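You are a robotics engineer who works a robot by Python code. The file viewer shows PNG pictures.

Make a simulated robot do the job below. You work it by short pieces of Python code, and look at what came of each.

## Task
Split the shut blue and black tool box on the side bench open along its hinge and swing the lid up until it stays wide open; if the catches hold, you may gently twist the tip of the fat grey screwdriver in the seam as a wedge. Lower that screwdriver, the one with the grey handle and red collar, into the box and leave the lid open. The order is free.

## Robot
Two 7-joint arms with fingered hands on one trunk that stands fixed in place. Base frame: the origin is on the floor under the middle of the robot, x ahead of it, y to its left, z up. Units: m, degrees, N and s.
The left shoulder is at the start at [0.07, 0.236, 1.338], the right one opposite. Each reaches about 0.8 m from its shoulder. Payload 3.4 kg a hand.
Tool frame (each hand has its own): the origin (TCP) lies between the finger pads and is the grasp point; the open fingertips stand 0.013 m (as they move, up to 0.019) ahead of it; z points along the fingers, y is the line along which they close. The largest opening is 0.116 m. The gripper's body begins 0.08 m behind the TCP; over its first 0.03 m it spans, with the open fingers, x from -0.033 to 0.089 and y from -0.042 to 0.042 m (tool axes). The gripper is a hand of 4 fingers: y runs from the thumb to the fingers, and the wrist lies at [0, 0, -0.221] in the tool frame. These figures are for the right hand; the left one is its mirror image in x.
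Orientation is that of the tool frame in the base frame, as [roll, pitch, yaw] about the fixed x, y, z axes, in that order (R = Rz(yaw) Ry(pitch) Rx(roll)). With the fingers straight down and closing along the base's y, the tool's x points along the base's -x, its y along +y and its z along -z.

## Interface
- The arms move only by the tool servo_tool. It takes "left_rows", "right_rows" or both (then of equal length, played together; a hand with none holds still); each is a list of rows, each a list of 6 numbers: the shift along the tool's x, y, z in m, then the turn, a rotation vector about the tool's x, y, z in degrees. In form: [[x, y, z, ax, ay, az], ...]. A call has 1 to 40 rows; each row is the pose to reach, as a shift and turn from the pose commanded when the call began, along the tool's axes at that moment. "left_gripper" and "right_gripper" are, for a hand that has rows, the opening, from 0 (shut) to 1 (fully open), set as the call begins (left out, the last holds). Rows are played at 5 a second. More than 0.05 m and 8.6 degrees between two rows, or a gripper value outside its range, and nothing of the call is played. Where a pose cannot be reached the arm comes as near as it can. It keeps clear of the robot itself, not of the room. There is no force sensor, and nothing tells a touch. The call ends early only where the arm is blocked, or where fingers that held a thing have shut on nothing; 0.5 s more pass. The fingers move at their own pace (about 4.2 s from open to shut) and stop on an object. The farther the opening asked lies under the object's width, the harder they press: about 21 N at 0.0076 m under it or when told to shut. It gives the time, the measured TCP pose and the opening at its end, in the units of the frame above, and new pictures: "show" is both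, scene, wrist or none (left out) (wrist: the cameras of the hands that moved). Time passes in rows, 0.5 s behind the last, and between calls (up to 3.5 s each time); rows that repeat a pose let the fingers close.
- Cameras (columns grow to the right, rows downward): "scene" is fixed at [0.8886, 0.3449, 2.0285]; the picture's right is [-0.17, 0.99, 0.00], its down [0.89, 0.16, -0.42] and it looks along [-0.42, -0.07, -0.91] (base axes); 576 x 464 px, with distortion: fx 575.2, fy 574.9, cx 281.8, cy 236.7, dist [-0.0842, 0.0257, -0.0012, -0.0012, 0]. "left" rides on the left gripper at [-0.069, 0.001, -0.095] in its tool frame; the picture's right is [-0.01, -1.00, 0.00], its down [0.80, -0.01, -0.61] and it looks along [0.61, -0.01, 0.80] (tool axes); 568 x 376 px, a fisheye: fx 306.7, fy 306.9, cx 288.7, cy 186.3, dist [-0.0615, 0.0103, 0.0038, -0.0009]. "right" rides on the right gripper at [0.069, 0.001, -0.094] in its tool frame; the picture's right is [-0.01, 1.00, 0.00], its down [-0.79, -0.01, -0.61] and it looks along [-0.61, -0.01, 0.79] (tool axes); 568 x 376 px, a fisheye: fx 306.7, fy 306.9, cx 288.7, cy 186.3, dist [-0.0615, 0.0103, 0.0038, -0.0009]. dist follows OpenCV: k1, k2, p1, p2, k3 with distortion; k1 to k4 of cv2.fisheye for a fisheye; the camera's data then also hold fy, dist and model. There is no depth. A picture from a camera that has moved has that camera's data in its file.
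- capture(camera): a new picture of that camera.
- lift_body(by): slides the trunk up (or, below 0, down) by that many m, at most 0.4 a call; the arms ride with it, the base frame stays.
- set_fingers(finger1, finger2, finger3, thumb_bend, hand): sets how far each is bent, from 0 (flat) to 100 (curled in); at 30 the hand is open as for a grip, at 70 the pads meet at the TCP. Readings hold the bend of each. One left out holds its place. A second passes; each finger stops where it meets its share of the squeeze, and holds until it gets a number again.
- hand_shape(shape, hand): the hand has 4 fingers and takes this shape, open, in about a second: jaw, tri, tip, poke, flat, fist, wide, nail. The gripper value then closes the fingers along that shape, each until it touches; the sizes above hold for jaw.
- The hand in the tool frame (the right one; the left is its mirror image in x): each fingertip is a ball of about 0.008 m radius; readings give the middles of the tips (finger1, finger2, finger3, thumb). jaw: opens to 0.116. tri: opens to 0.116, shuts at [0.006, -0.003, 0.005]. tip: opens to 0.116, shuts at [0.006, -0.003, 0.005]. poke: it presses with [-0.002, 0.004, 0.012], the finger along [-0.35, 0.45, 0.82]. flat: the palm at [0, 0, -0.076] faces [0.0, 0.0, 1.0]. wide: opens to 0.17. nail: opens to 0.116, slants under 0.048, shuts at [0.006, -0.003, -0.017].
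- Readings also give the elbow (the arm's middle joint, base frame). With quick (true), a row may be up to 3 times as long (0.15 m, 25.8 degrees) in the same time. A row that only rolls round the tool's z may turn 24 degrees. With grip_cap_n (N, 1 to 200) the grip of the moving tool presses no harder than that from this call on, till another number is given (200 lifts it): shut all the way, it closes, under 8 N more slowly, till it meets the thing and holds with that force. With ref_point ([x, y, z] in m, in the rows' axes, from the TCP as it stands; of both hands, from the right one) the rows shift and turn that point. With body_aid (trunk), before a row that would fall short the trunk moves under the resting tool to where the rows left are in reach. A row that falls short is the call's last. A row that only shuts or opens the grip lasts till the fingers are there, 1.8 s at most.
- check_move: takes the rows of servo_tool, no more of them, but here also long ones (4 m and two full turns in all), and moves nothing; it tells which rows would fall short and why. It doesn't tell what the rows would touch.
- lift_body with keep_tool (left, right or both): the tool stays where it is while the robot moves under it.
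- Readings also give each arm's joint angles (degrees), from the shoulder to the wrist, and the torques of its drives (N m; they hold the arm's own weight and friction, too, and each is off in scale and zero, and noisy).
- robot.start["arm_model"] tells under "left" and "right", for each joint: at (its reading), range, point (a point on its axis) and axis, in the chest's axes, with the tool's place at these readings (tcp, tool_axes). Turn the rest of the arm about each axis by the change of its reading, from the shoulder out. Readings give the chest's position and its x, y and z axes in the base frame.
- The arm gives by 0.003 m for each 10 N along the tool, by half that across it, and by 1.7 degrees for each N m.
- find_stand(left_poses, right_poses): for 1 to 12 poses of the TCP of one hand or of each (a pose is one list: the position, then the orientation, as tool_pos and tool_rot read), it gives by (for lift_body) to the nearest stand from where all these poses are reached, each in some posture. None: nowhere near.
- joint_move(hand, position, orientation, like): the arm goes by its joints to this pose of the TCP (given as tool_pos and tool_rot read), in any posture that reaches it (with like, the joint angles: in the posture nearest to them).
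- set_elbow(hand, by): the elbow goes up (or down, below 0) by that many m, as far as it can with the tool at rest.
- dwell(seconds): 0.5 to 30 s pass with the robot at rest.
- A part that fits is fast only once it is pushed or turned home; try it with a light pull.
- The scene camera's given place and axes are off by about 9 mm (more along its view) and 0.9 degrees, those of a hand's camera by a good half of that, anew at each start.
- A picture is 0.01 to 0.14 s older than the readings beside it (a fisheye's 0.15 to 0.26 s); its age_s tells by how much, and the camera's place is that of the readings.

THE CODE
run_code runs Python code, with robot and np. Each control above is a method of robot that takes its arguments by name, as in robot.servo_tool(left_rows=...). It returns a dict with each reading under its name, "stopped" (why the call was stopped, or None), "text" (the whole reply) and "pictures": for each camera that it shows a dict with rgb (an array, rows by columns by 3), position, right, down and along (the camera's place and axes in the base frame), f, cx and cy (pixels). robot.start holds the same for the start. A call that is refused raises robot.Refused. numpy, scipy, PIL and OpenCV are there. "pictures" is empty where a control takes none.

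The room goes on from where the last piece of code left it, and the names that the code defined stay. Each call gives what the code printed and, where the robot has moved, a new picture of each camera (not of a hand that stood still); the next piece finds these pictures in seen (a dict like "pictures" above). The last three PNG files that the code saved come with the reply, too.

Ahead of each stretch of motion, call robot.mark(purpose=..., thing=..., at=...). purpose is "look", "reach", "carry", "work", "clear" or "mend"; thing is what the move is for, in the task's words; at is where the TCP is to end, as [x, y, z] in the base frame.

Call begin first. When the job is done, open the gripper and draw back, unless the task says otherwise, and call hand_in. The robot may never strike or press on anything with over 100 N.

Request:
begin()

```text
The code runs in /workdir/runs/start0.
time: 0.0
left_tool_pos: [0.2821, 0.3013, 1.33]
left_tool_rot: [-179.8, -0.1, 180.0]
left_finger_gap: 0.1159
left_shape: jaw
left_bend: [30.0, 30.0, 30.0, 30.0]
left_fingertips: [[-0.019, 0.0657, 0.0048], [0.0192, 0.0657, 0.0052], [0.0191, -0.0661, 0.005], [-0.0184, -0.0654, 0.0052]]
left_joint angles: [23.8, 119.2, 13.6, 127.9, -44.0, 100.5, -50.4]
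left_joint torques: [2.18, 4.85, 5.58, -5.26, -0.07, 0.05, 0.06]
left_elbow: [0.0372, 0.4696, 1.478]
right_tool_pos: [0.412, -0.0088, 1.359]
right_tool_rot: [180.0, 0.0, 180.0]
right_finger_gap: 0.1158
right_shape: jaw
right_bend: [30.0, 30.0, 30.0, 30.0]
right_fingertips: [[0.019, 0.0657, 0.0052], [-0.0201, 0.0666, 0.005], [-0.0191, -0.0662, 0.0052], [0.0197, -0.0663, 0.0056]]
right_joint angles: [121.8, 14.8, -84.9, 81.9, -60.5, 106.1, 162.8]
right_joint torques: [10.33, 1.33, 4.5, -1.64, -0.05, -0.02, -0.06]
right_elbow: [0.3002, -0.276, 1.4815]
trunk travel left (down, up): [-0.845, 0.095]
chest position: [0.0021, 0.0021, 1.3377]
chest axes: [[1.0, 0.0002, -0.0019], [-0.0002, 1.0, -0.0011], [0.0019, 0.0011, 1.0]]
at 0 s; pictures: scene, right, left
```

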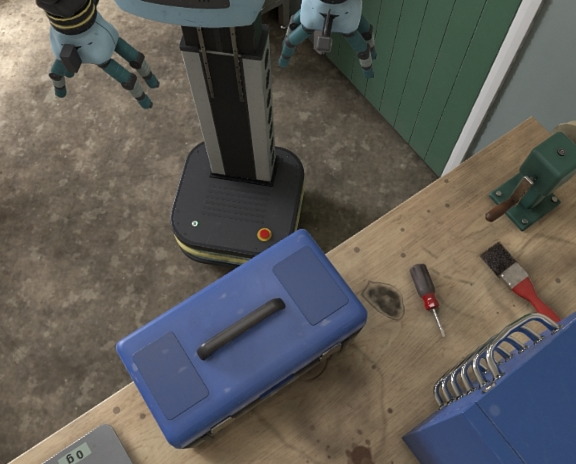

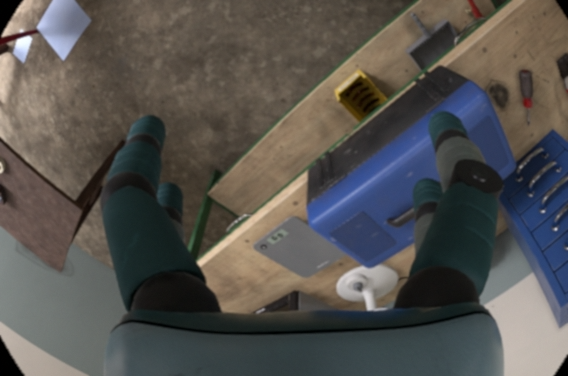

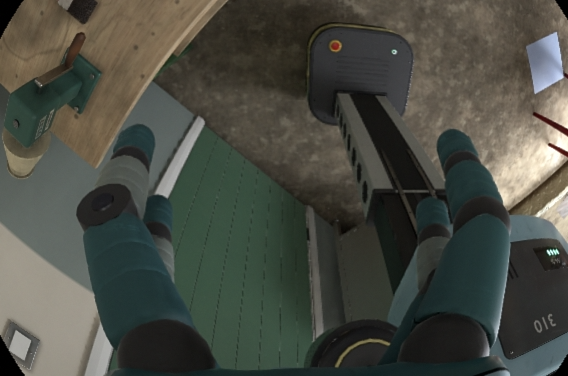

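```python
import numpy as np, cv2
from PIL import Image
S=robot.start
print(S.keys())
for k,p in S['pictures'].items():
    print(k,{a:b for a,b in p.items() if a!='rgb'})
print(S['arm_model'])
def sv(rgb,name,box=None,s=2):
    im=Image.fromarray(np.asarray(rgb).astype(np.uint8))
    if box: im=im.crop(box)
    im=im.resize((int(im.width*s),int(im.height*s)),Image.LANCZOS); im.save(name)
sv(S['pictures']['scene']['rgb'],'a.png',(90,200,470,464),3.5)
sv(S['pictures']['right']['rgb'],'b.png',(280,30,568,300),4)
sv(S['pictures']['scene']['rgb'],'c.png',None,2)
```

```text
dict_keys(['stopped', 'text', 'time', 'left_tool_pos', 'left_tool_rot', 'left_finger_gap', 'left_shape', 'left_bend', 'left_fingertips', 'left_joint angles', 'left_joint torques', 'left_elbow', 'right_tool_pos', 'right_tool_rot', 'right_finger_gap', 'right_shape', 'right_bend', 'right_fingertips', 'right_joint angles', 'right_joint torques', 'right_elbow', 'trunk travel left (down, up)', 'chest position', 'chest axes', 'pictures', 'arm_model'])
scene {'position': array([0.8886, 0.3449, 2.0285]), 'right': array([-0.1715,  0.9852,  0.    ]), 'down': array([ 0.8931,  0.1555, -0.4222]), 'along': array([-0.4159, -0.0724, -0.9065]), 'f': 575.2, 'cx': 281.8, 'cy': 236.7, 'fy': 574.9, 'dist': array([-0.0842,  0.0257, -0.0012, -0.0012,  0.    ]), 'model': 'radial', 'age_s': 0.08}
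right {'position': array([ 0.3414, -0.01  ,  1.4546]), 'right': array([0.0101, 1.    , 0.0012]), 'down': array([ 0.7949, -0.0089,  0.6067]), 'along': array([ 0.6067, -0.0052, -0.7949]), 'f': 306.7, 'cx': 288.7, 'cy': 186.3, 'fy': 306.9, 'dist': array([-0.0615,  0.0103,  0.0038, -0.0009]), 'model': 'fisheye', 'age_s': 0.178}
left {'position': array([0.3508, 0.3034, 1.4257]), 'right': array([ 0.0096, -1.    ,  0.0019]), 'down': array([-0.7945, -0.0065,  0.6072]), 'along': array([-0.6072, -0.0073, -0.7945]), 'f': 306.7, 'cx': 288.7, 'cy': 186.3, 'fy': 306.9, 'dist': array([-0.0615,  0.0103,  0.0038, -0.0009]), 'model': 'fisheye', 'age_s': 0.23}
{'left': {'at': [23.77, 119.2, 13.55, 127.89, -43.97, 100.48, -50.41], 'range': [[-66.0, 170.0], [-23.0, 147.0], [-147.0, 147.0], [2.0, 144.0], [-164.0, 164.0], [-115.0, 115.0], [-172.0, 172.0]], 'point': [[0.0675, 0.1677, 0.0004], [0.0675, 0.2346, 0.0005], [0.0513, 0.3062, 0.0372], [0.0366, 0.4699, 0.1394], [0.1199, 0.4268, 0.1776], [0.2762, 0.2975, 0.2154], [0.2764, 0.2975, 0.1604]], 'axis': [[0.0, -1.0, -0.0011], [0.9144, -0.0005, 0.4047], [0.1975, -0.8724, -0.4471], [0.5577, 0.475, -0.6806], [-0.7575, 0.6265, -0.1835], [0.637, 0.7709, 0.0027], [-0.0029, -0.001, 1.0]], 'slides': [False, False, False, False, False, False, False], 'tcp': [0.2768, 0.2977, -0.006], 'tool_axes': [[-1.0, -0.0003, -0.0029], [-0.0003, 1.0, 0.001], [0.0029, 0.001, -1.0]]}, 'right': {'at': [121.76, 14.82, -84.93, 81.88, -60.5, 106.06, 162.79], 'range': [[-66.0, 170.0], [-23.0, 147.0], [-147.0, 147.0], [2.0, 144.0], [-164.0, 164.0], [-115.0, 115.0], [-172.0, 172.0]], 'point': [[0.0675, -0.1707, 0.0], [0.0675, -0.2376, 0.0], [0.1348, -0.2586, 0.0418], [0.2969, -0.2801, 0.1455], [0.3471, -0.2022, 0.1864], [0.4056, -0.013, 0.2443], [0.4059, -0.0128, 0.1893]], 'axis':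 [[0.0, -1.0, -0.0011], [0.528, 0.001, -0.8493], [0.821, -0.2563, 0.5101], [-0.5451, -0.0864, 0.8339], [0.2839, 0.9169, 0.2805], [-0.955, 0.2966, -0.003], [0.0041, 0.0029, -1.0]], 'slides': [False, False, False, False, False, False, False], 'tcp': [0.4066, -0.0123, 0.0229], 'tool_axes': [[-1.0, 0.0008, -0.0041], [0.0008, 1.0, 0.0029], [0.0041, 0.0029, -1.0]]}}
at 0 s; pictures: a.png, b.png, c.png
```

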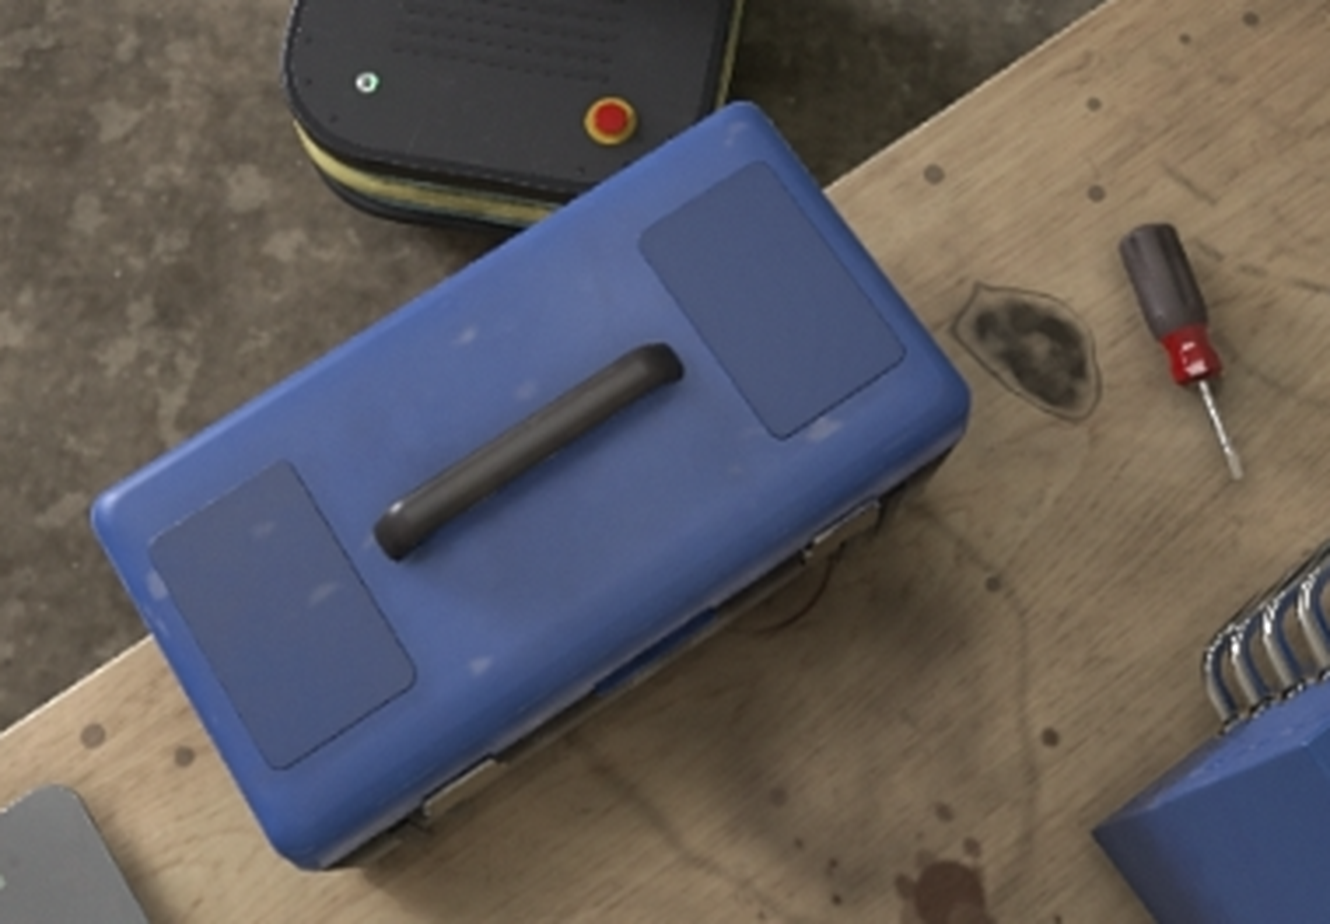

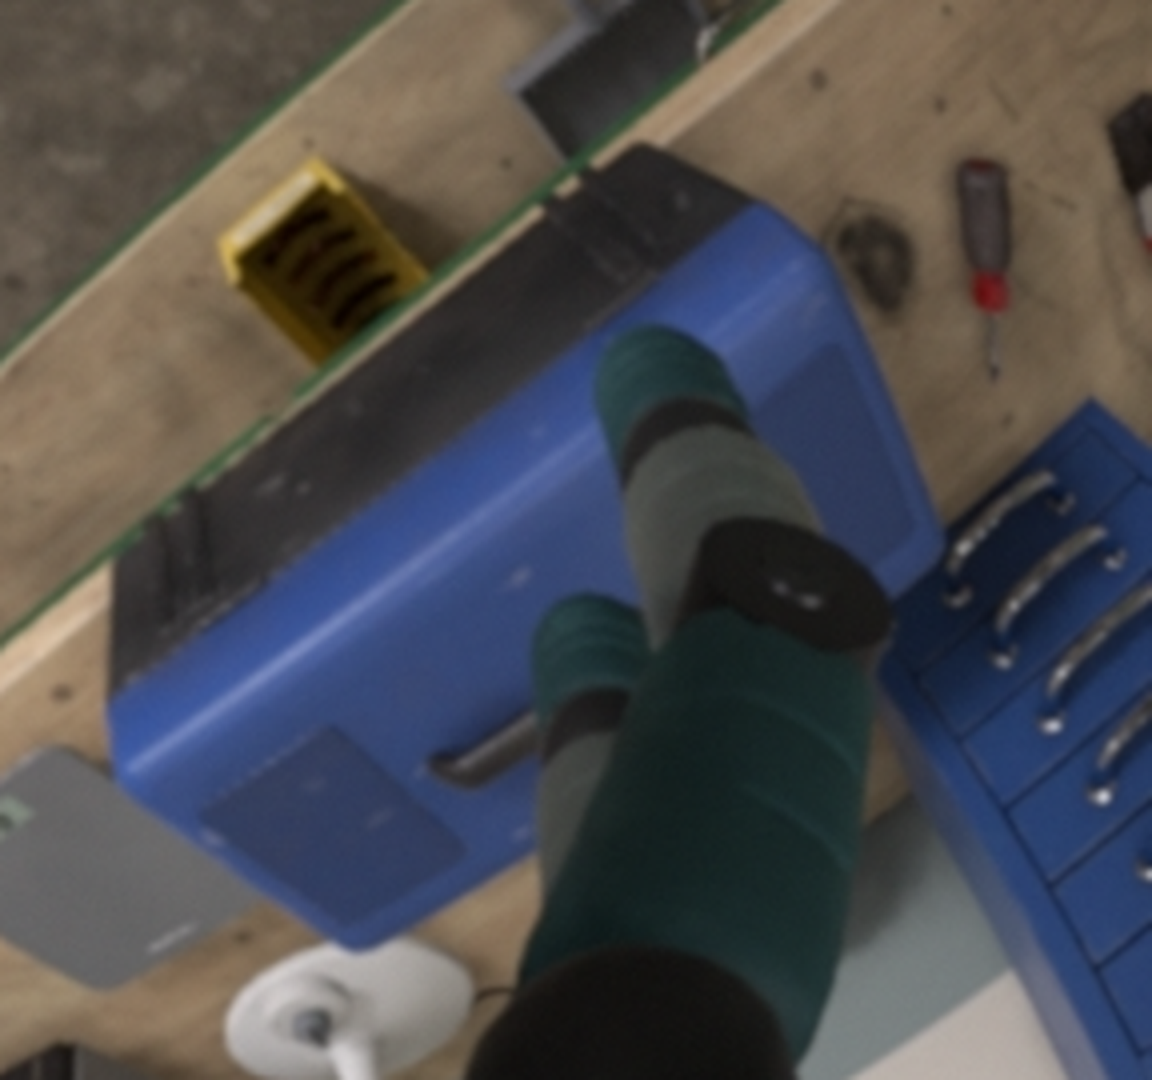

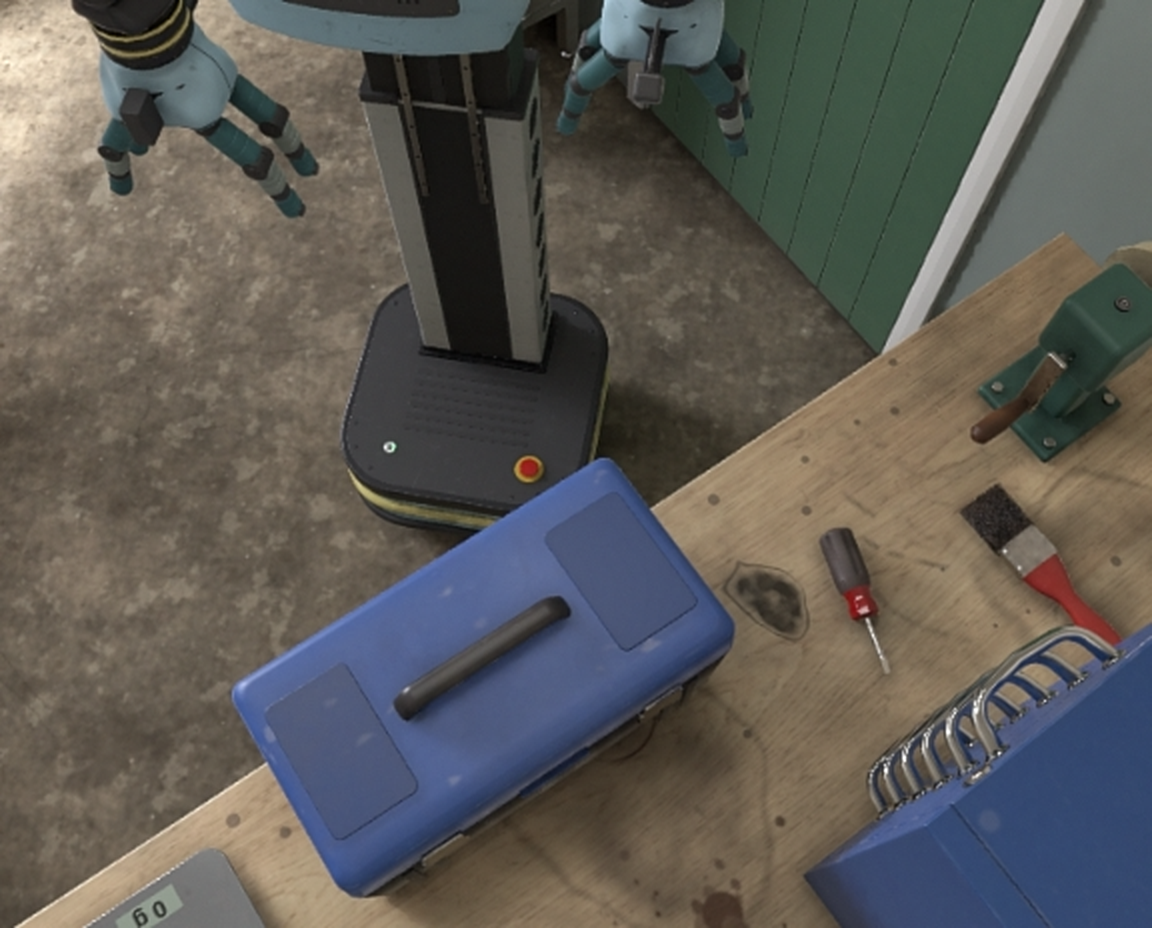

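```python
from scipy.spatial.transform import Rotation as Rot
np.set_printoptions(precision=4,suppress=True)
def KD(p): return np.array([[p['f'],0,p['cx']],[0,p.get('fy',p['f']),p['cy']],[0,0,1.]]), np.array(p['dist'],float)
def RC(p): return np.array([p['right'],p['down'],p['along']],float).T
def ray(p,uv):
    K,D=KD(p); pt=np.array([[uv]],float)
    if p['model']=='fisheye': n=cv2.fisheye.undistortPoints(pt,K,D.reshape(4,1))[0,0]
    else: n=cv2.undistortPoints(pt,K,D)[0,0]
    d=RC(p)@np.array([n[0],n[1],1.]); return np.array(p['position'],float), d/np.linalg.norm(d)
def proj(p,P):
    P=np.atleast_2d(np.array(P,float)); K,D=KD(p); q=(P-np.array(p['position']))@RC(p)
    if p['model']=='fisheye':
        r=np.hypot(q[:,0],q[:,1]); th=np.arctan2(r,q[:,2]); td=th*(1+D[0]*th**2+D[1]*th**4+D[2]*th**6+D[3]*th**8)
        s=td/np.maximum(r,1e-9); return np.c_[K[0,0]*q[:,0]*s+K[0,2],K[1,1]*q[:,1]*s+K[1,2]]
    return cv2.projectPoints(q,np.zeros(3),np.zeros(3),K,D)[0][:,0]
def onz(p,uv,z):
    o,d=ray(p,uv); return o+d*(z-o[2])/d[2]
def tri(*obs):
    A=np.zeros((3,3));b=np.zeros(3);rs=[]
    for p,uv in obs:
        o,d=ray(p,uv);M=np.eye(3)-np.outer(d,d);A+=M;b+=M@o;rs.append((o,M))
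    X=np.linalg.solve(A,b); return X,[round(float(np.linalg.norm(M@(X-o))),4) for o,M in rs]
P0=S['pictures']; sc=P0['scene']; r0=P0['right']; l0=P0['left']
A=lambda x,y:(90+x/3.5-.5,200+y/3.5-.5)
B=lambda x,y:(280+x/4-.5,30+y/4-.5)
for n,a,b in [('sd tip',(1236,478),(995,378)),('collar',(1191,355),(990,291)),('butt',(1146,230),(982,163)),('spot1',(934,174),(819,78)),('spot2',(1096,193),(940,103)),('spot3',(93,736),(62,692)),('stain',(1030,350),(876,258)),('panel c1',(288,461),(331,728)),('panel c2',(148,545),(198,822)),('panel c3',(275,772),(345,928)),('panel c4',(418,685),(468,858)),('panel2 c1',(772,160),(838,340)),('panel2 c2',(907,358),(922,535)),('handle end',(385,535),(440,770))]:
    print(n,*tri((sc,A(*a)),(r0,B(*b))))
ims=[np.asarray(robot.capture(camera='scene')['pictures']['scene']['rgb'],float) for i in range(8)]
m=np.mean(ims,0)
sv(np.clip((m/255)**0.7*255,0,255),'a.png',(170,310,380,464),6)
ims=[np.asarray(robot.capture(camera='right')['pictures']['right']['rgb'],float) for i in range(8)]
m2=np.mean(ims,0)
sv(np.clip((m2/255)**0.55*255,0,255),'b.png',(295,55,500,240),6)
```

```text
sd tip [0.5523 0.5986 0.9211] [0.0144, 0.0144]
collar [0.4903 0.5637 0.9299] [0.0185, 0.0185]
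butt [0.4148 0.534  0.9243] [0.018, 0.018]
spot1 [0.3943 0.4054 0.9132] [0.0179, 0.0179]
spot2 [0.3888 0.5047 0.9076] [0.0185, 0.0185]
spot3 [0.7911 0.0055 0.9226] [0.0056, 0.0056]
stain [0.4925 0.4753 0.9091] [0.0161, 0.0161]
panel c1 [0.6661 0.1125 1.0935] [0.0069, 0.0069]
panel c2 [0.7169 0.0596 1.0965] [0.005, 0.005]
panel c3 [0.8066 0.1422 1.0874] [0.0053, 0.0053]
panel c4 [0.7579 0.1966 1.0876] [0.0067, 0.0067]
panel2 c1 [0.4773 0.3121 1.0869] [0.0157, 0.0157]
panel2 c2 [0.5679 0.3964 1.088 ] [0.0112, 0.0112]
handle end [0.6932 0.1664 1.0925] [0.007, 0.007]
at 0 s; pictures: a.png, b.png
```

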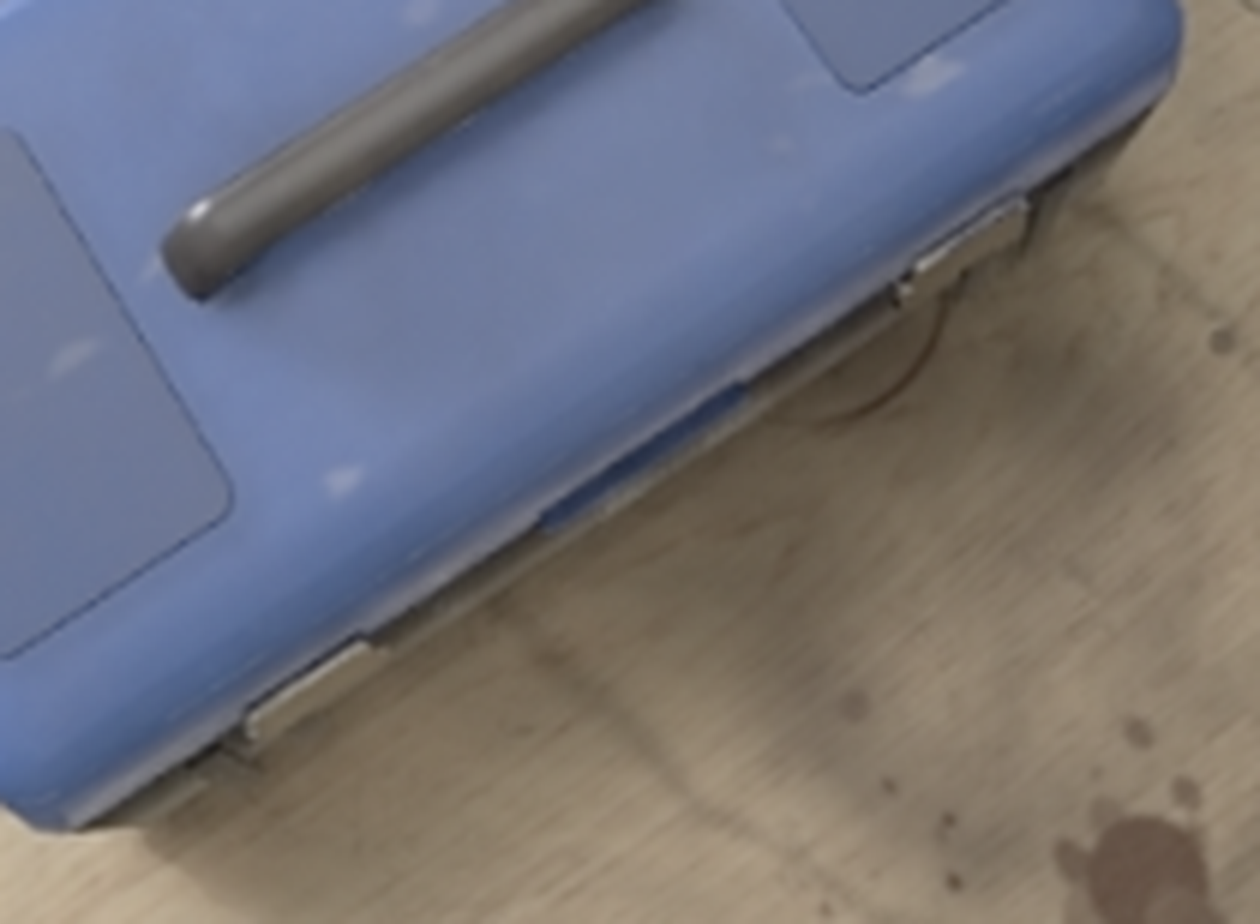

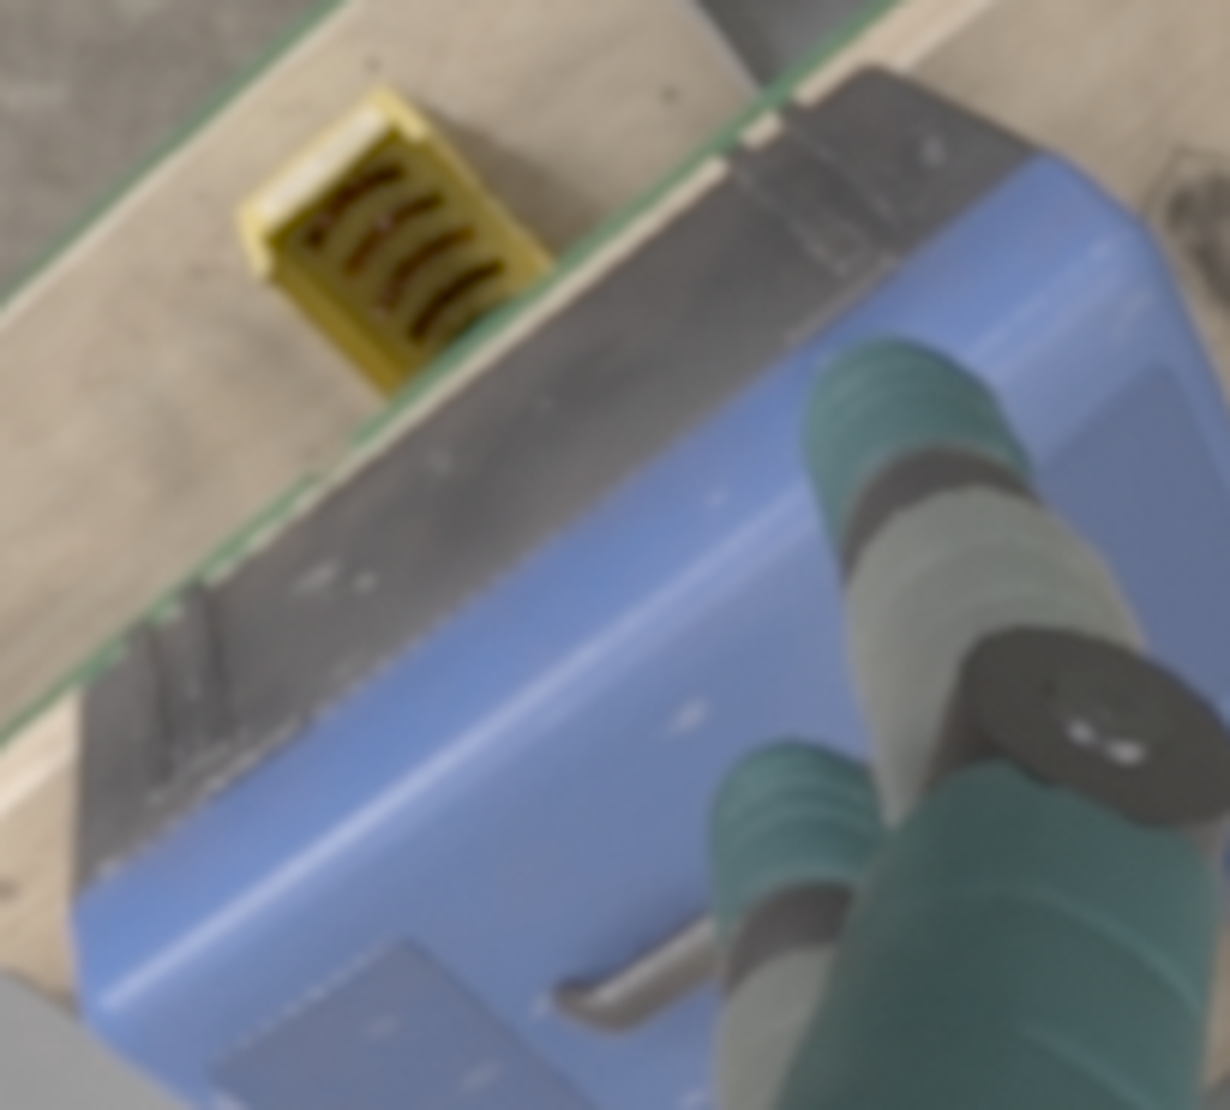

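```python
from PIL import ImageDraw
def avg(cam,n=8):
    ps=[robot.capture(camera=cam)['pictures'][cam] for i in range(n)]
    p=dict(ps[-1]); p['rgb']=np.mean([np.asarray(q['rgb'],float) for q in ps],0); return p
def zoom(p,name,box,s,g=0.8,grid=10,pts=None,lines=None):
    rgb=np.clip((np.asarray(p['rgb'],float)/255)**g*255,0,255).astype(np.uint8)
    im=Image.fromarray(rgb).crop(box); im=im.resize((int(im.width*s),int(im.height*s)),Image.BICUBIC)
    d=ImageDraw.Draw(im)
    T=lambda u,v:((u+.5-box[0])*s,(v+.5-box[1])*s)
    if grid:
        for u in range((box[0]//grid+1)*grid,box[2],grid):
            x=T(u,0)[0]; d.line([(x,0),(x,8)],fill='yellow'); d.text((x-8,9),str(u),fill='yellow')
            for v in range((box[1]//grid+1)*grid,box[3],grid):
                y=T(0,v)[1]; d.point((x,y),fill='yellow'); d.point((x+1,y),fill='yellow')
        for v in range((box[1]//grid+1)*grid,box[3],grid):
            y=T(0,v)[1]; d.line([(0,y),(8,y)],fill='yellow'); d.text((9,y-5),str(v),fill='yellow')
    if pts is not None:
        for u,v in pts:
            x,y=T(u,v); d.ellipse([x-3,y-3,x+3,y+3],outline='red')
    if lines is not None:
        for L in lines: d.line([T(*q) for q in L],fill=(0,255,0))
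    im.save(name)
def pose(r,h): return np.array(r[h+'_tool_pos'],float),Rot.from_euler('xyz',r[h+'_tool_rot'],degrees=True).as_matrix()
sc=avg('scene'); r0=avg('right'); l0=avg('left')
tips={}
for h in ('left','right'):
    p,R=pose(S,h); tips[h]=p+np.array(S[h+'_fingertips'])@R.T
print(proj(sc,tips['right']),proj(sc,tips['left']))
print(proj(r0,tips['right']),proj(l0,tips['left']))
zoom(sc,'a.png',(30,0,400,130),4,pts=np.r_[proj(sc,tips['right']),proj(sc,tips['left'])])
zoom(r0,'b.png',(0,0,568,376),2.5,grid=20,pts=proj(r0,tips['right']))
zoom(l0,'c.png',(0,0,568,376),2.5,grid=20,pts=proj(l0,tips['left']))
```

```text
[[146.5123  98.8964]
 [139.6513 120.3039]
 [ 53.5257 107.9814]
 [ 62.411   87.5224]] [[361.2429  91.2141]
 [363.8458  72.4317]
 [281.2291  60.8352]
 [277.543   79.196 ]]
[[451.2489 136.1891]
 [431.05   208.0209]
 [154.2963 208.7638]
 [131.7542 136.8895]] [[130.8212 131.954 ]
 [152.0376 203.3267]
 [429.5482 205.6472]
 [450.4113 136.0963]]
at 0 s; pictures: a.png, b.png, c.png
```

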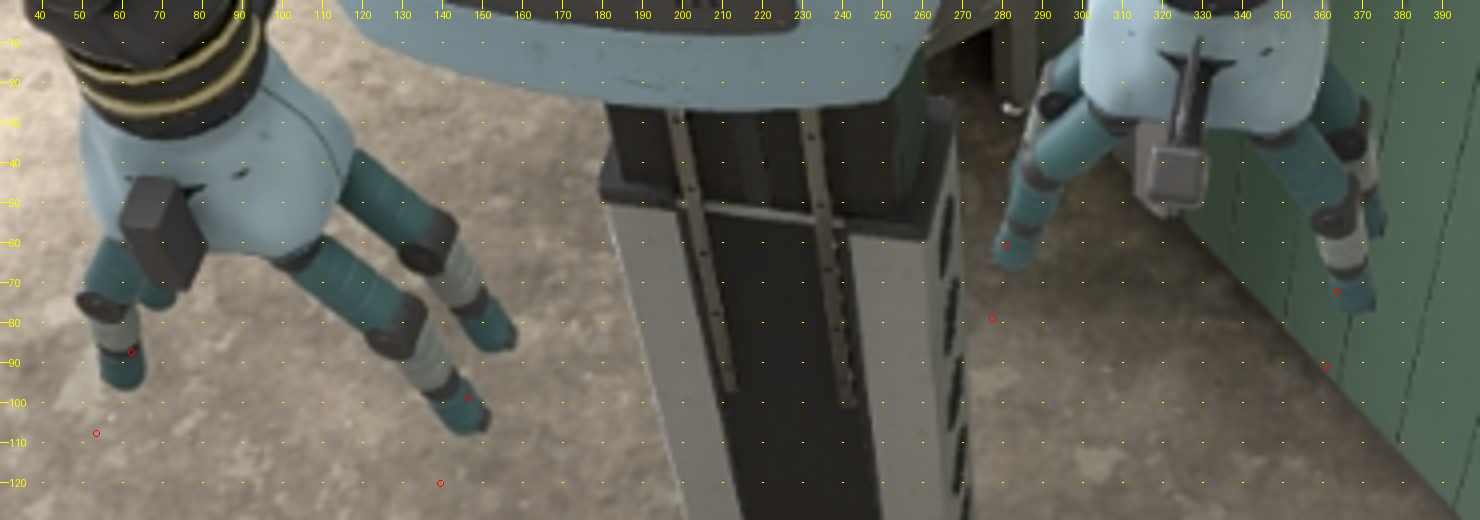

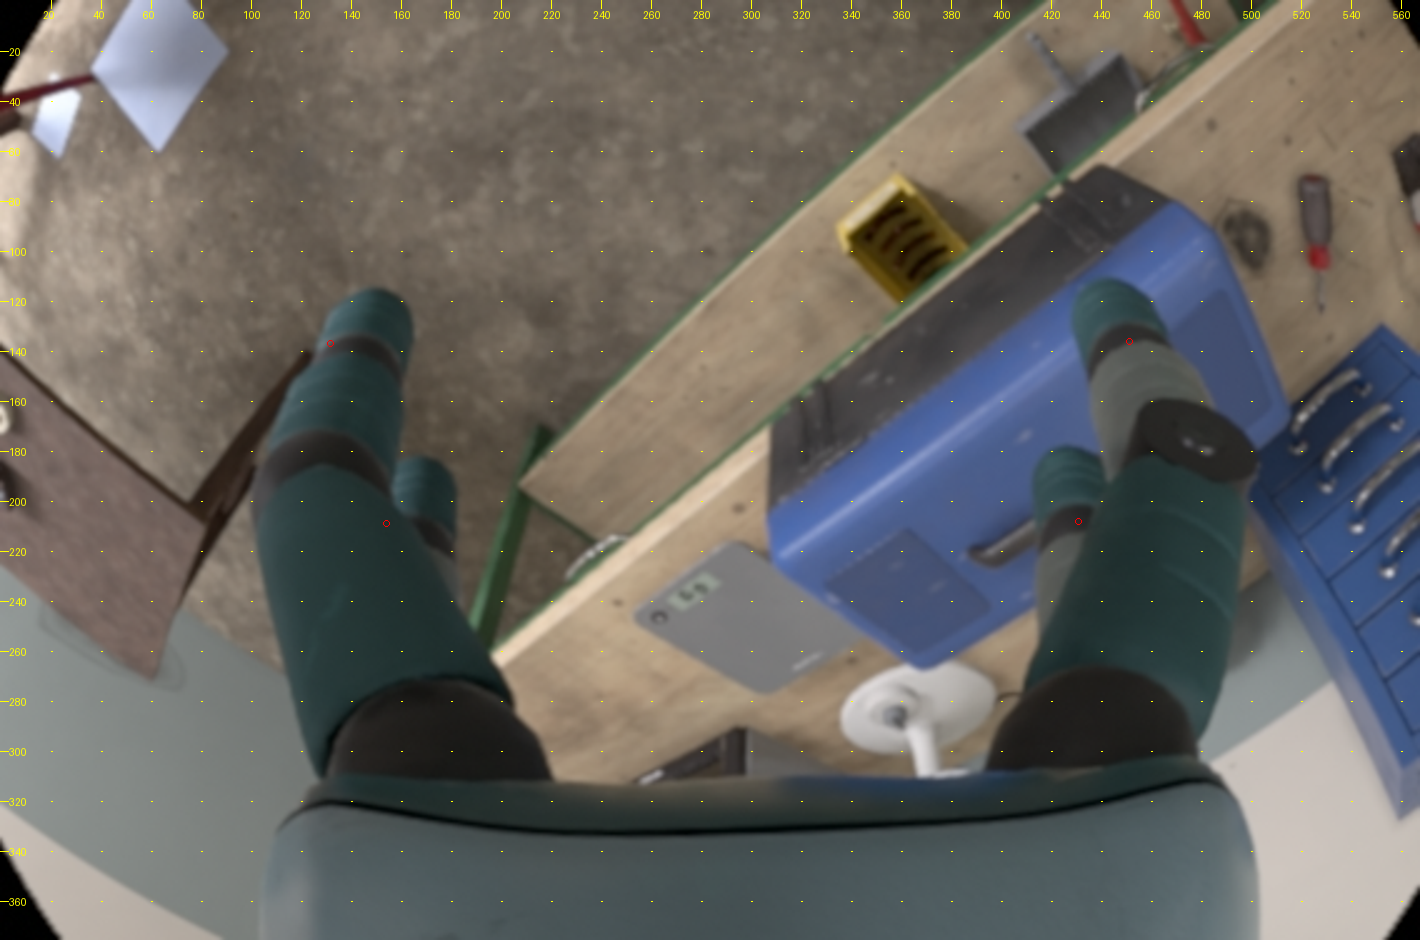

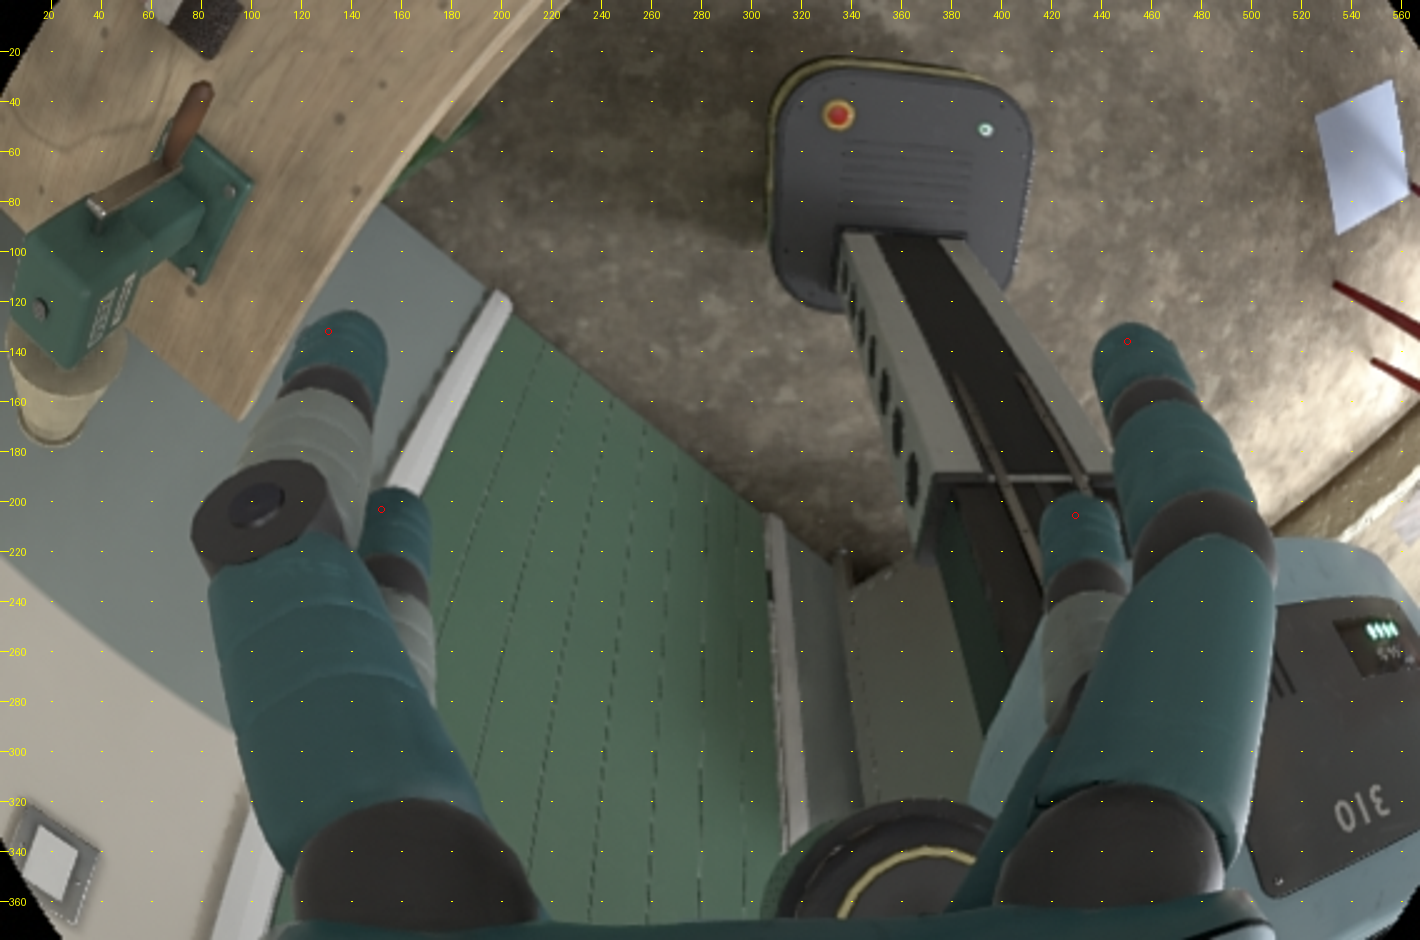

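```python
zoom(sc,'a.png',(330,100,576,350),5)
zoom(l0,'b.png',(0,0,220,190),6)
zoom(r0,'c.png',(440,10,568,250),5.5)
```

```text
at 0 s; pictures: a.png, b.png, c.png
```

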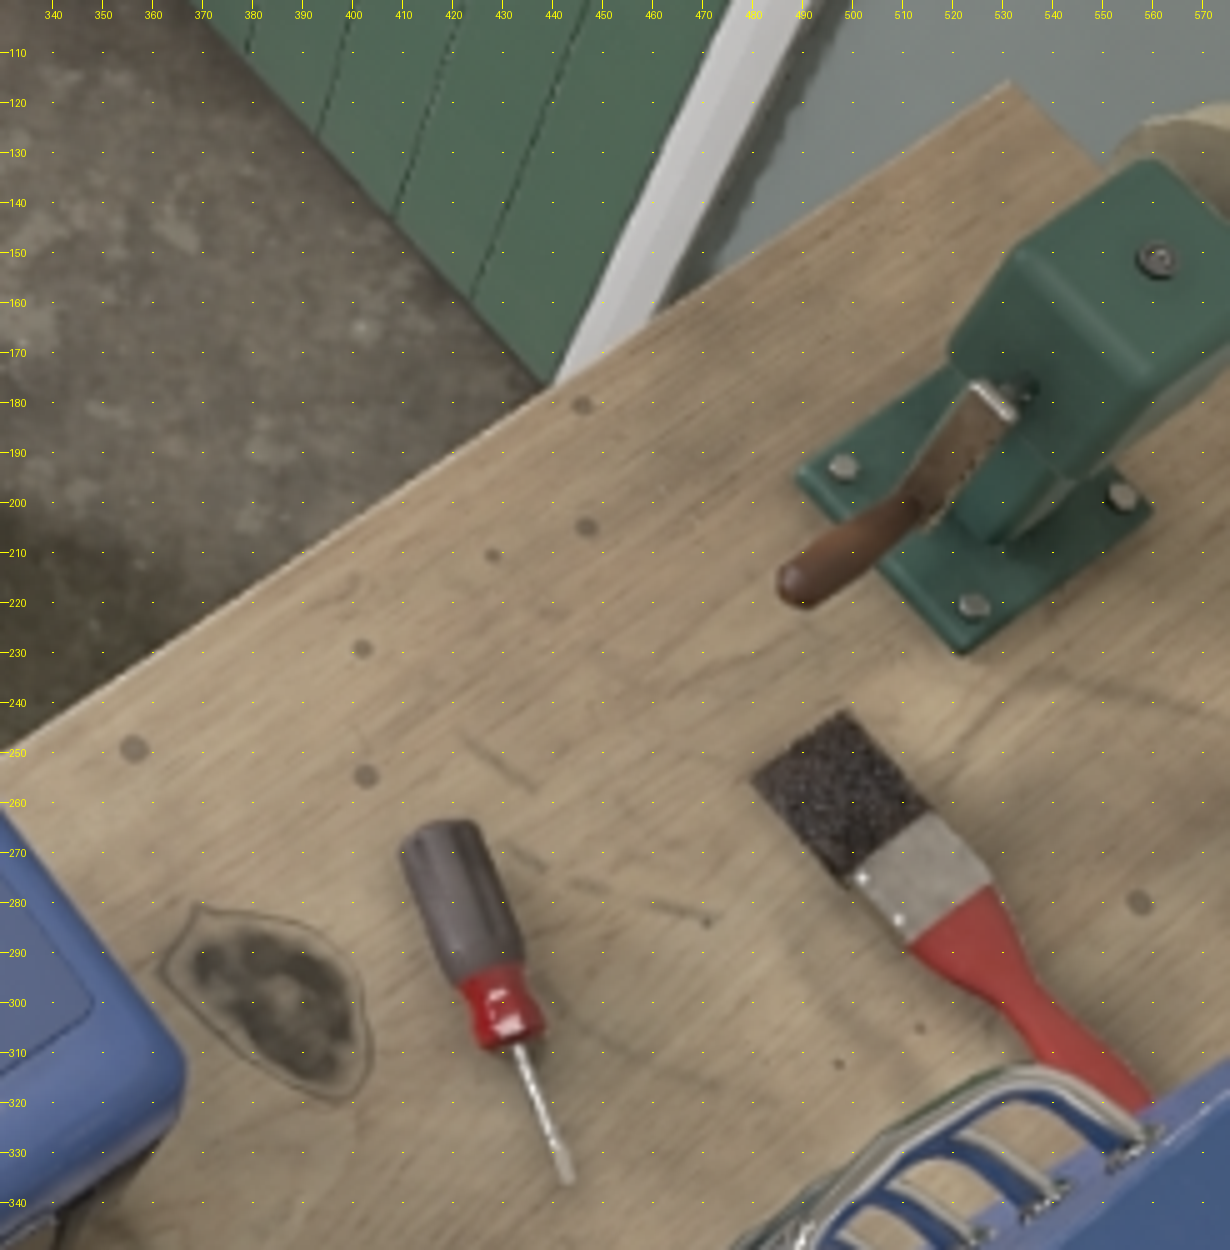

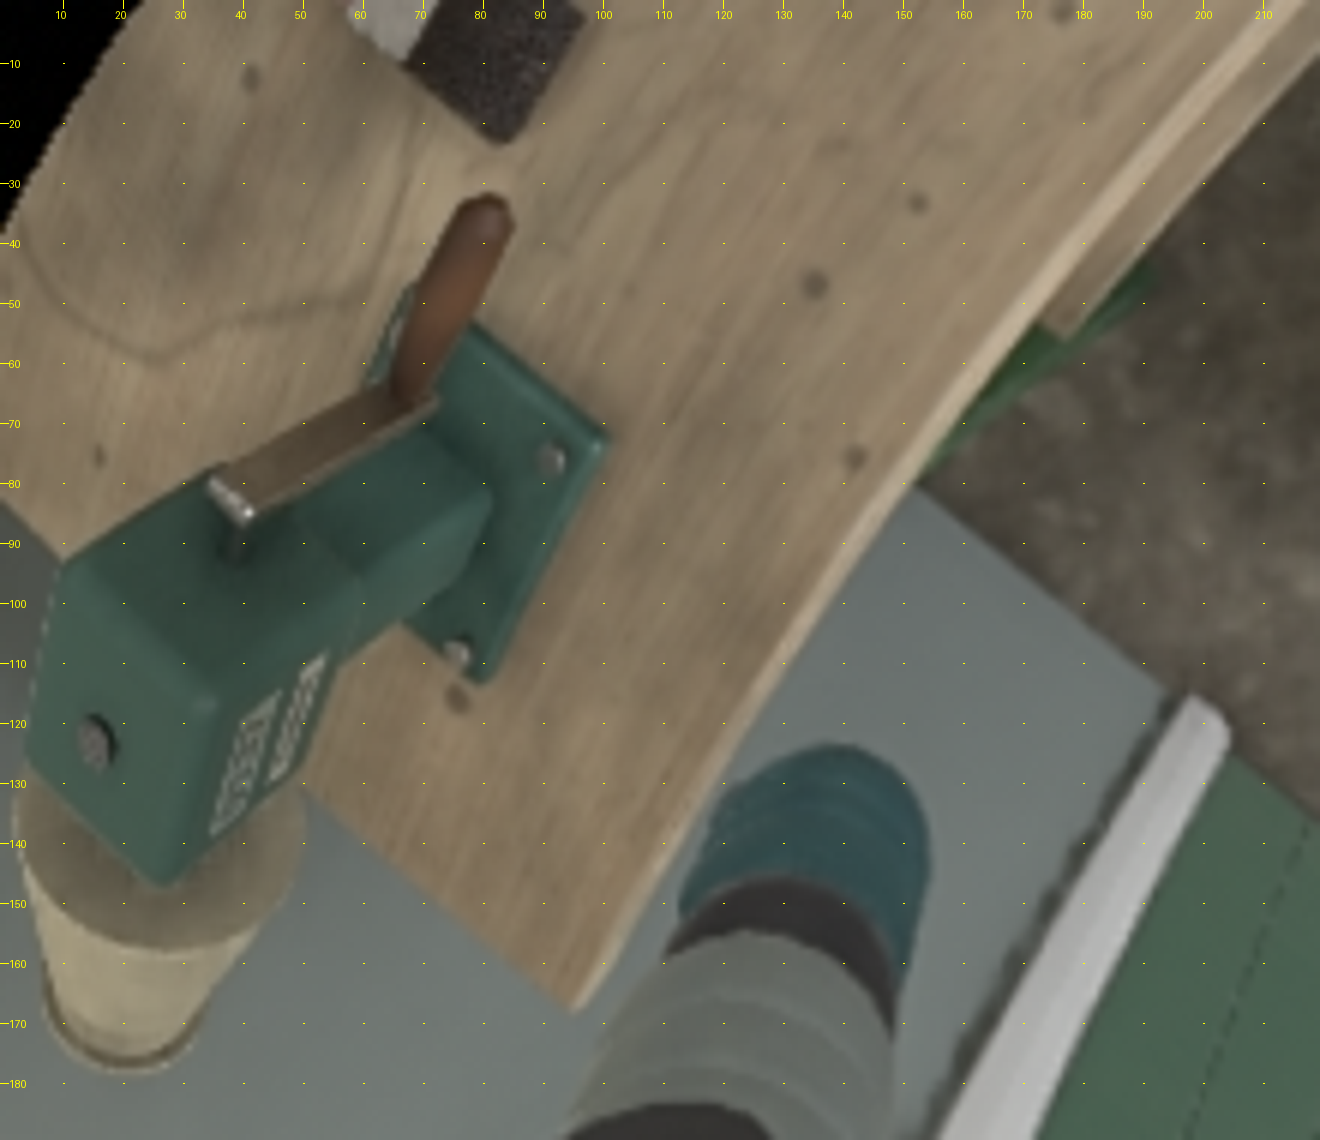

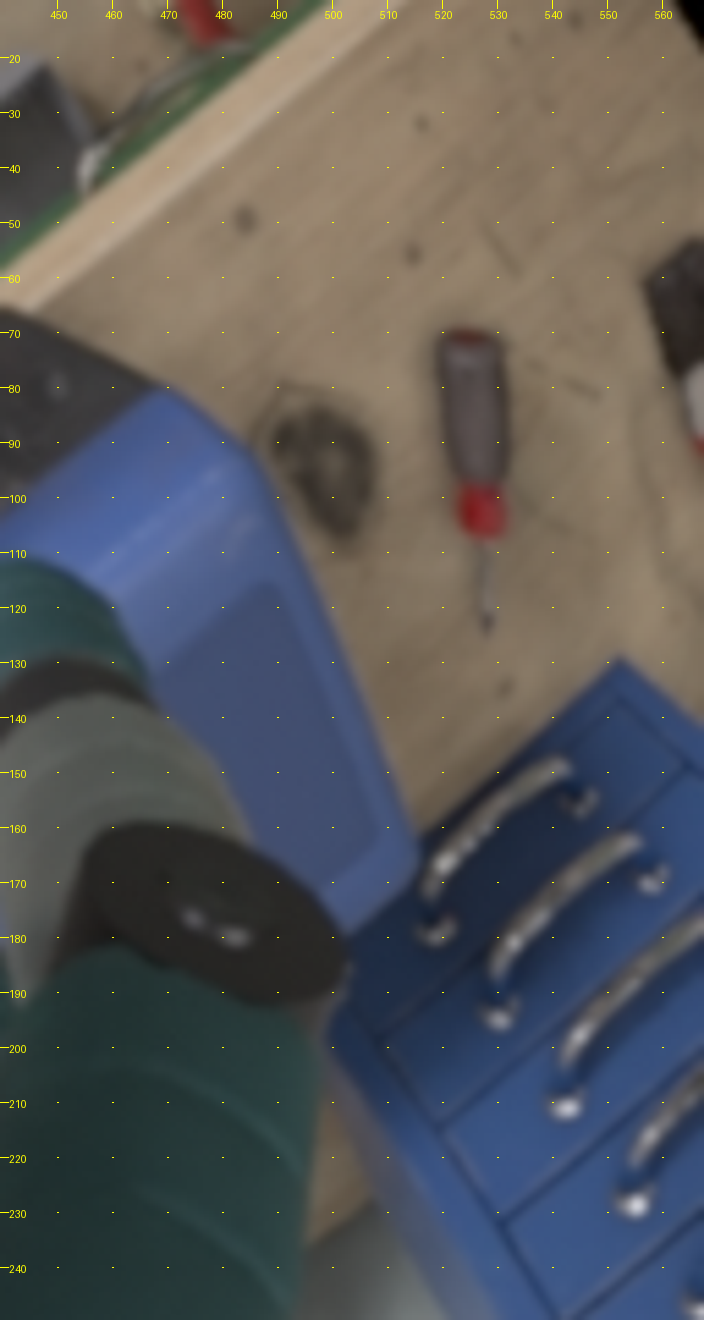

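```python
from scipy.optimize import least_squares
V={'s0':('scene',sc),'r0':('right',r0),'l0':('left',l0)}
CAL={'scene':np.zeros(6),'right':np.zeros(6),'left':np.zeros(6)}
def cor(cam,p,c=None):
    c=CAL[cam] if c is None else c
    R=RC(p); U,_,Vt=np.linalg.svd(R); R=U@Vt
    q=dict(p); q['position']=np.array(p['position'])+R@c[:3]
    R2=R@Rot.from_rotvec(c[3:]).as_matrix(); q['right'],q['down'],q['along']=R2.T; return q
def C(v): return cor(*V[v])
OBS={ # name: (group, {view:uv})
 'b1':('bench',{'s0':(356.2,249.3),'r0':(484,49.5)}),
 'b2':('bench',{'s0':(402.6,254.8),'r0':(514.5,55.7)}),
 'b3':('bench',{'s0':(402,229.3),'r0':(516.2,32),'l0':(176.5,1.5)}),
 'b4':('bench',{'s0':(428,210.6),'r0':(533.3,16.5),'l0':(152.5,33.3)}),
 'b5':('bench',{'s0':(446.8,205),'r0':(544,13.3),'l0':(135.3,47)}),
 'b6':('bench',{'s0':(445.8,180.5),'l0':(142,76)}),
 'b7':('bench',{'s0':(557.3,280.2),'l0':(41.3,12.5)}),
 'b8':('bench',{'s0':A(93,736),'r0':B(62,692)}),
 'b9':('bench',{'s0':(470.8,284),'r0':(548,81.5)}),
 'bolt':(None,{'s0':(498.2,192.8),'l0':(91.3,76)}),
 'gtop':(None,{'s0':(561.3,151.3),'l0':(15,123.5)}),
 'btn':(None,{'s0':(264,234),'l0':(334.8,45.5)}),
 'led':(None,{'s0':(194.3,223.2),'l0':(393.7,51.3)}),
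 'p1':('lid',{'s0':A(288,461),'r0':B(331,728)}),
 'p2':('lid',{'s0':A(148,545),'r0':B(198,822)}),
 'p3':('lid',{'s0':A(275,772),'r0':B(345,928)}),
 'p4':('lid',{'s0':A(418,685),'r0':B(468,858)}),
 'p5':('lid',{'s0':A(772,160),'r0':(488.5,115)}),
 'p6':('lid',{'s0':A(907,358),'r0':(508.5,162.5)}),
 'w1':('lid',{'s0':A(465,336),'r0':B(518,577)}),
 'sdtip':(None,{'s0':(443.2,336.5),'r0':(528,124.5)}),
 'sdcol':(None,{'s0':(430.2,301.2),'r0':(527,102.3)}),
}
KNOWN=[('s0',tips['right'][0],(153.5,82.5),1),('s0',tips['right'][1],(146.5,103),1),('s0',tips['right'][2],(60,91.5),1),('s0',tips['right'][3],(69,72),1),
('s0',tips['left'][0],(368.5,73),1),('s0',tips['left'][1],(371.5,54.5),1),('s0',tips['left'][3],(282.5,62.5),1),
('r0',tips['right'][0],(446,129),2.5),('r0',tips['right'][1],(427,193),2.5),('r0',tips['right'][2],(167,197),2.5),('r0',tips['right'][3],(146.5,132.5),2.5),
('l0',tips['left'][0],(135,142),2.5),('l0',tips['left'][1],(156,210),2.5),('l0',tips['left'][2],(431,212),2.5),('l0',tips['left'][3],(455,146),2.5)]
PT={};ZG={}
def BA(verbose=True):
    cams=['scene','right','left']; names=list(OBS); groups=sorted({g for g,_ in OBS.values() if g})
    X0=[tri(*[(C(v),uv) for v,uv in OBS[n][1].items()])[0] for n in names]
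    x0=np.r_[np.concatenate([CAL[c] for c in cams]),np.concatenate(X0),[np.mean([X[2] for X,n in zip(X0,names) if OBS[n][0]==g]) for g in groups]]
    def res(x,det=False):
        cc={c:x[6*i:6*i+6] for i,c in enumerate(cams)}; X=x[18:18+3*len(names)].reshape(-1,3); zg=dict(zip(groups,x[18+3*len(names):]))
        r=[];dd=[]
        for v,(c,p) in V.items():
            q=cor(c,p,cc[c]); idx=[i for i,n in enumerate(names) if v in OBS[n][1]]
            if idx:
                e=proj(q,X[idx])-np.array([OBS[names[i]][1][v] for i in idx]); r+=list(e.ravel()/0.7); dd+=[(v,names[i],ee) for i,ee in zip(idx,e)]
            kk=[k for k in KNOWN if k[0]==v]
            if kk:
                e=proj(q,[k[1] for k in kk])-np.array([k[2] for k in kk]); r+=list((e/np.array([k[3] for k in kk])[:,None]).ravel()); dd+=[(v,'known',ee) for ee in e]
        for i,n in enumerate(names):
            if OBS[n][0]: r.append((X[i,2]-zg[OBS[n][0]])/0.0005)
        r+=list(cc['scene']/np.array([.008,.008,.014,.016,.016,.016]))
        for c in cams[1:]: r+=list(cc[c]/np.array([.004,.004,.006,.009,.009,.009]))
        return (cc,X,zg,dd) if det else np.array(r)
    s=least_squares(res,x0,loss='soft_l1',f_scale=2)
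    cc,X,zg,dd=res(s.x,True); CAL.update(cc); PT.update(dict(zip(names,X))); ZG.update(zg)
    cov=np.linalg.inv(s.jac.T@s.jac); sd=np.sqrt(np.diag(cov))
    for i,c in enumerate(cams): print(c,cc[c][:3],np.degrees(cc[c][3:]),'sd',sd[6*i:6*i+3],np.degrees(sd[6*i+3:6*i+6]))
    print(zg,sd[-len(groups):],'cost',s.cost)
    if verbose:
        for i,n in enumerate(names): print(n,X[i],sd[18+3*i:21+3*i])
    print('big:',[(v,n,np.round(e,1)) for v,n,e in dd if np.linalg.norm(e)>1.3])
BA()
```

```text
scene [ 0.0004  0.0024 -0.0014] [-1.5229 -0.7253  0.1142] sd [0.0046 0.0046 0.0029] [0.2982 0.2726 0.1613]
right [-0.0018  0.0049 -0.0097] [ 0.0607 -0.3228  0.5535] sd [0.001  0.0009 0.0012] [0.243  0.2086 0.19  ]
left [-0.0015 -0.0039 -0.0009] [-0.168  -0.1351 -0.2118] sd [0.0011 0.0009 0.0012] [0.3121 0.2956 0.2245]
{'bench': np.float64(0.8975718875972796), 'lid': np.float64(1.0788772023727902)} [0.0036 0.0025] cost 18.113956410447656
b1 [0.4126 0.4071 0.8976] [0.0024 0.0023 0.0036]
b2 [0.4082 0.5057 0.8976] [0.0025 0.0026 0.0036]
b3 [0.3491 0.4993 0.8976] [0.0025 0.0024 0.0036]
b4 [0.295  0.5517 0.8976] [0.0026 0.0027 0.0036]
b5 [0.2741 0.5917 0.8976] [0.0028 0.003  0.0036]
b6 [0.2126 0.5859 0.8976] [0.0031 0.0031 0.0036]
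b7 [0.4108 0.8353 0.8976] [0.003  0.0043 0.0036]
b8 [ 0.8226 -0.0049  0.8975] [0.0031 0.0023 0.0036]
b9 [0.449  0.6536 0.8976] [0.0027 0.0032 0.0037]
bolt [0.2357 0.6978 0.9174] [0.0034 0.004  0.0054]
gtop [0.2326 0.759  1.1023] [0.003  0.0035 0.0036]
btn [0.134  0.1277 0.246 ] [0.0106 0.006  0.0281]
led [ 0.133  -0.1163  0.2416] [0.011  0.0095 0.0283]
p1 [0.6912 0.1094 1.0789] [0.0019 0.0015 0.0025]
p2 [0.744  0.0537 1.0791] [0.0022 0.0017 0.0025]
p3 [0.8339 0.1388 1.0788] [0.0023 0.0018 0.0025]
p4 [0.7837 0.195  1.0789] [0.0021 0.0018 0.0025]
p5 [0.4958 0.3132 1.0787] [0.0017 0.0018 0.0025]
p6 [0.5876 0.3971 1.0789] [0.0018 0.0018 0.0025]
w1 [0.6134 0.1804 1.0788] [0.0017 0.0014 0.0025]
sdtip [0.5747 0.6004 0.9132] [0.0026 0.003  0.0049]
sdcol [0.5101 0.5664 0.921 ] [0.0025 0.0029 0.0047]
big: [('s0', 'known', array([ 1.7, -0.8])), ('r0', 'p2', array([-0.3, -1.3])), ('r0', 'p5', array([1.5, 0. ])), ('r0', 'known', array([-1.4, -1.4])), ('r0', 'known', array([0.9, 3.1])), ('r0', 'known', array([-0.2,  2.3])), ('r0', 'known', array([ 0.5, -1.9])), ('l0', 'known', array([ 0.1, -1.9])), ('l0', 'known', array([0.7, 1.2])), ('l0', 'known', array([-1.4, -0.4]))]
at 0 s; pictures: none, as the robot has not moved
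```

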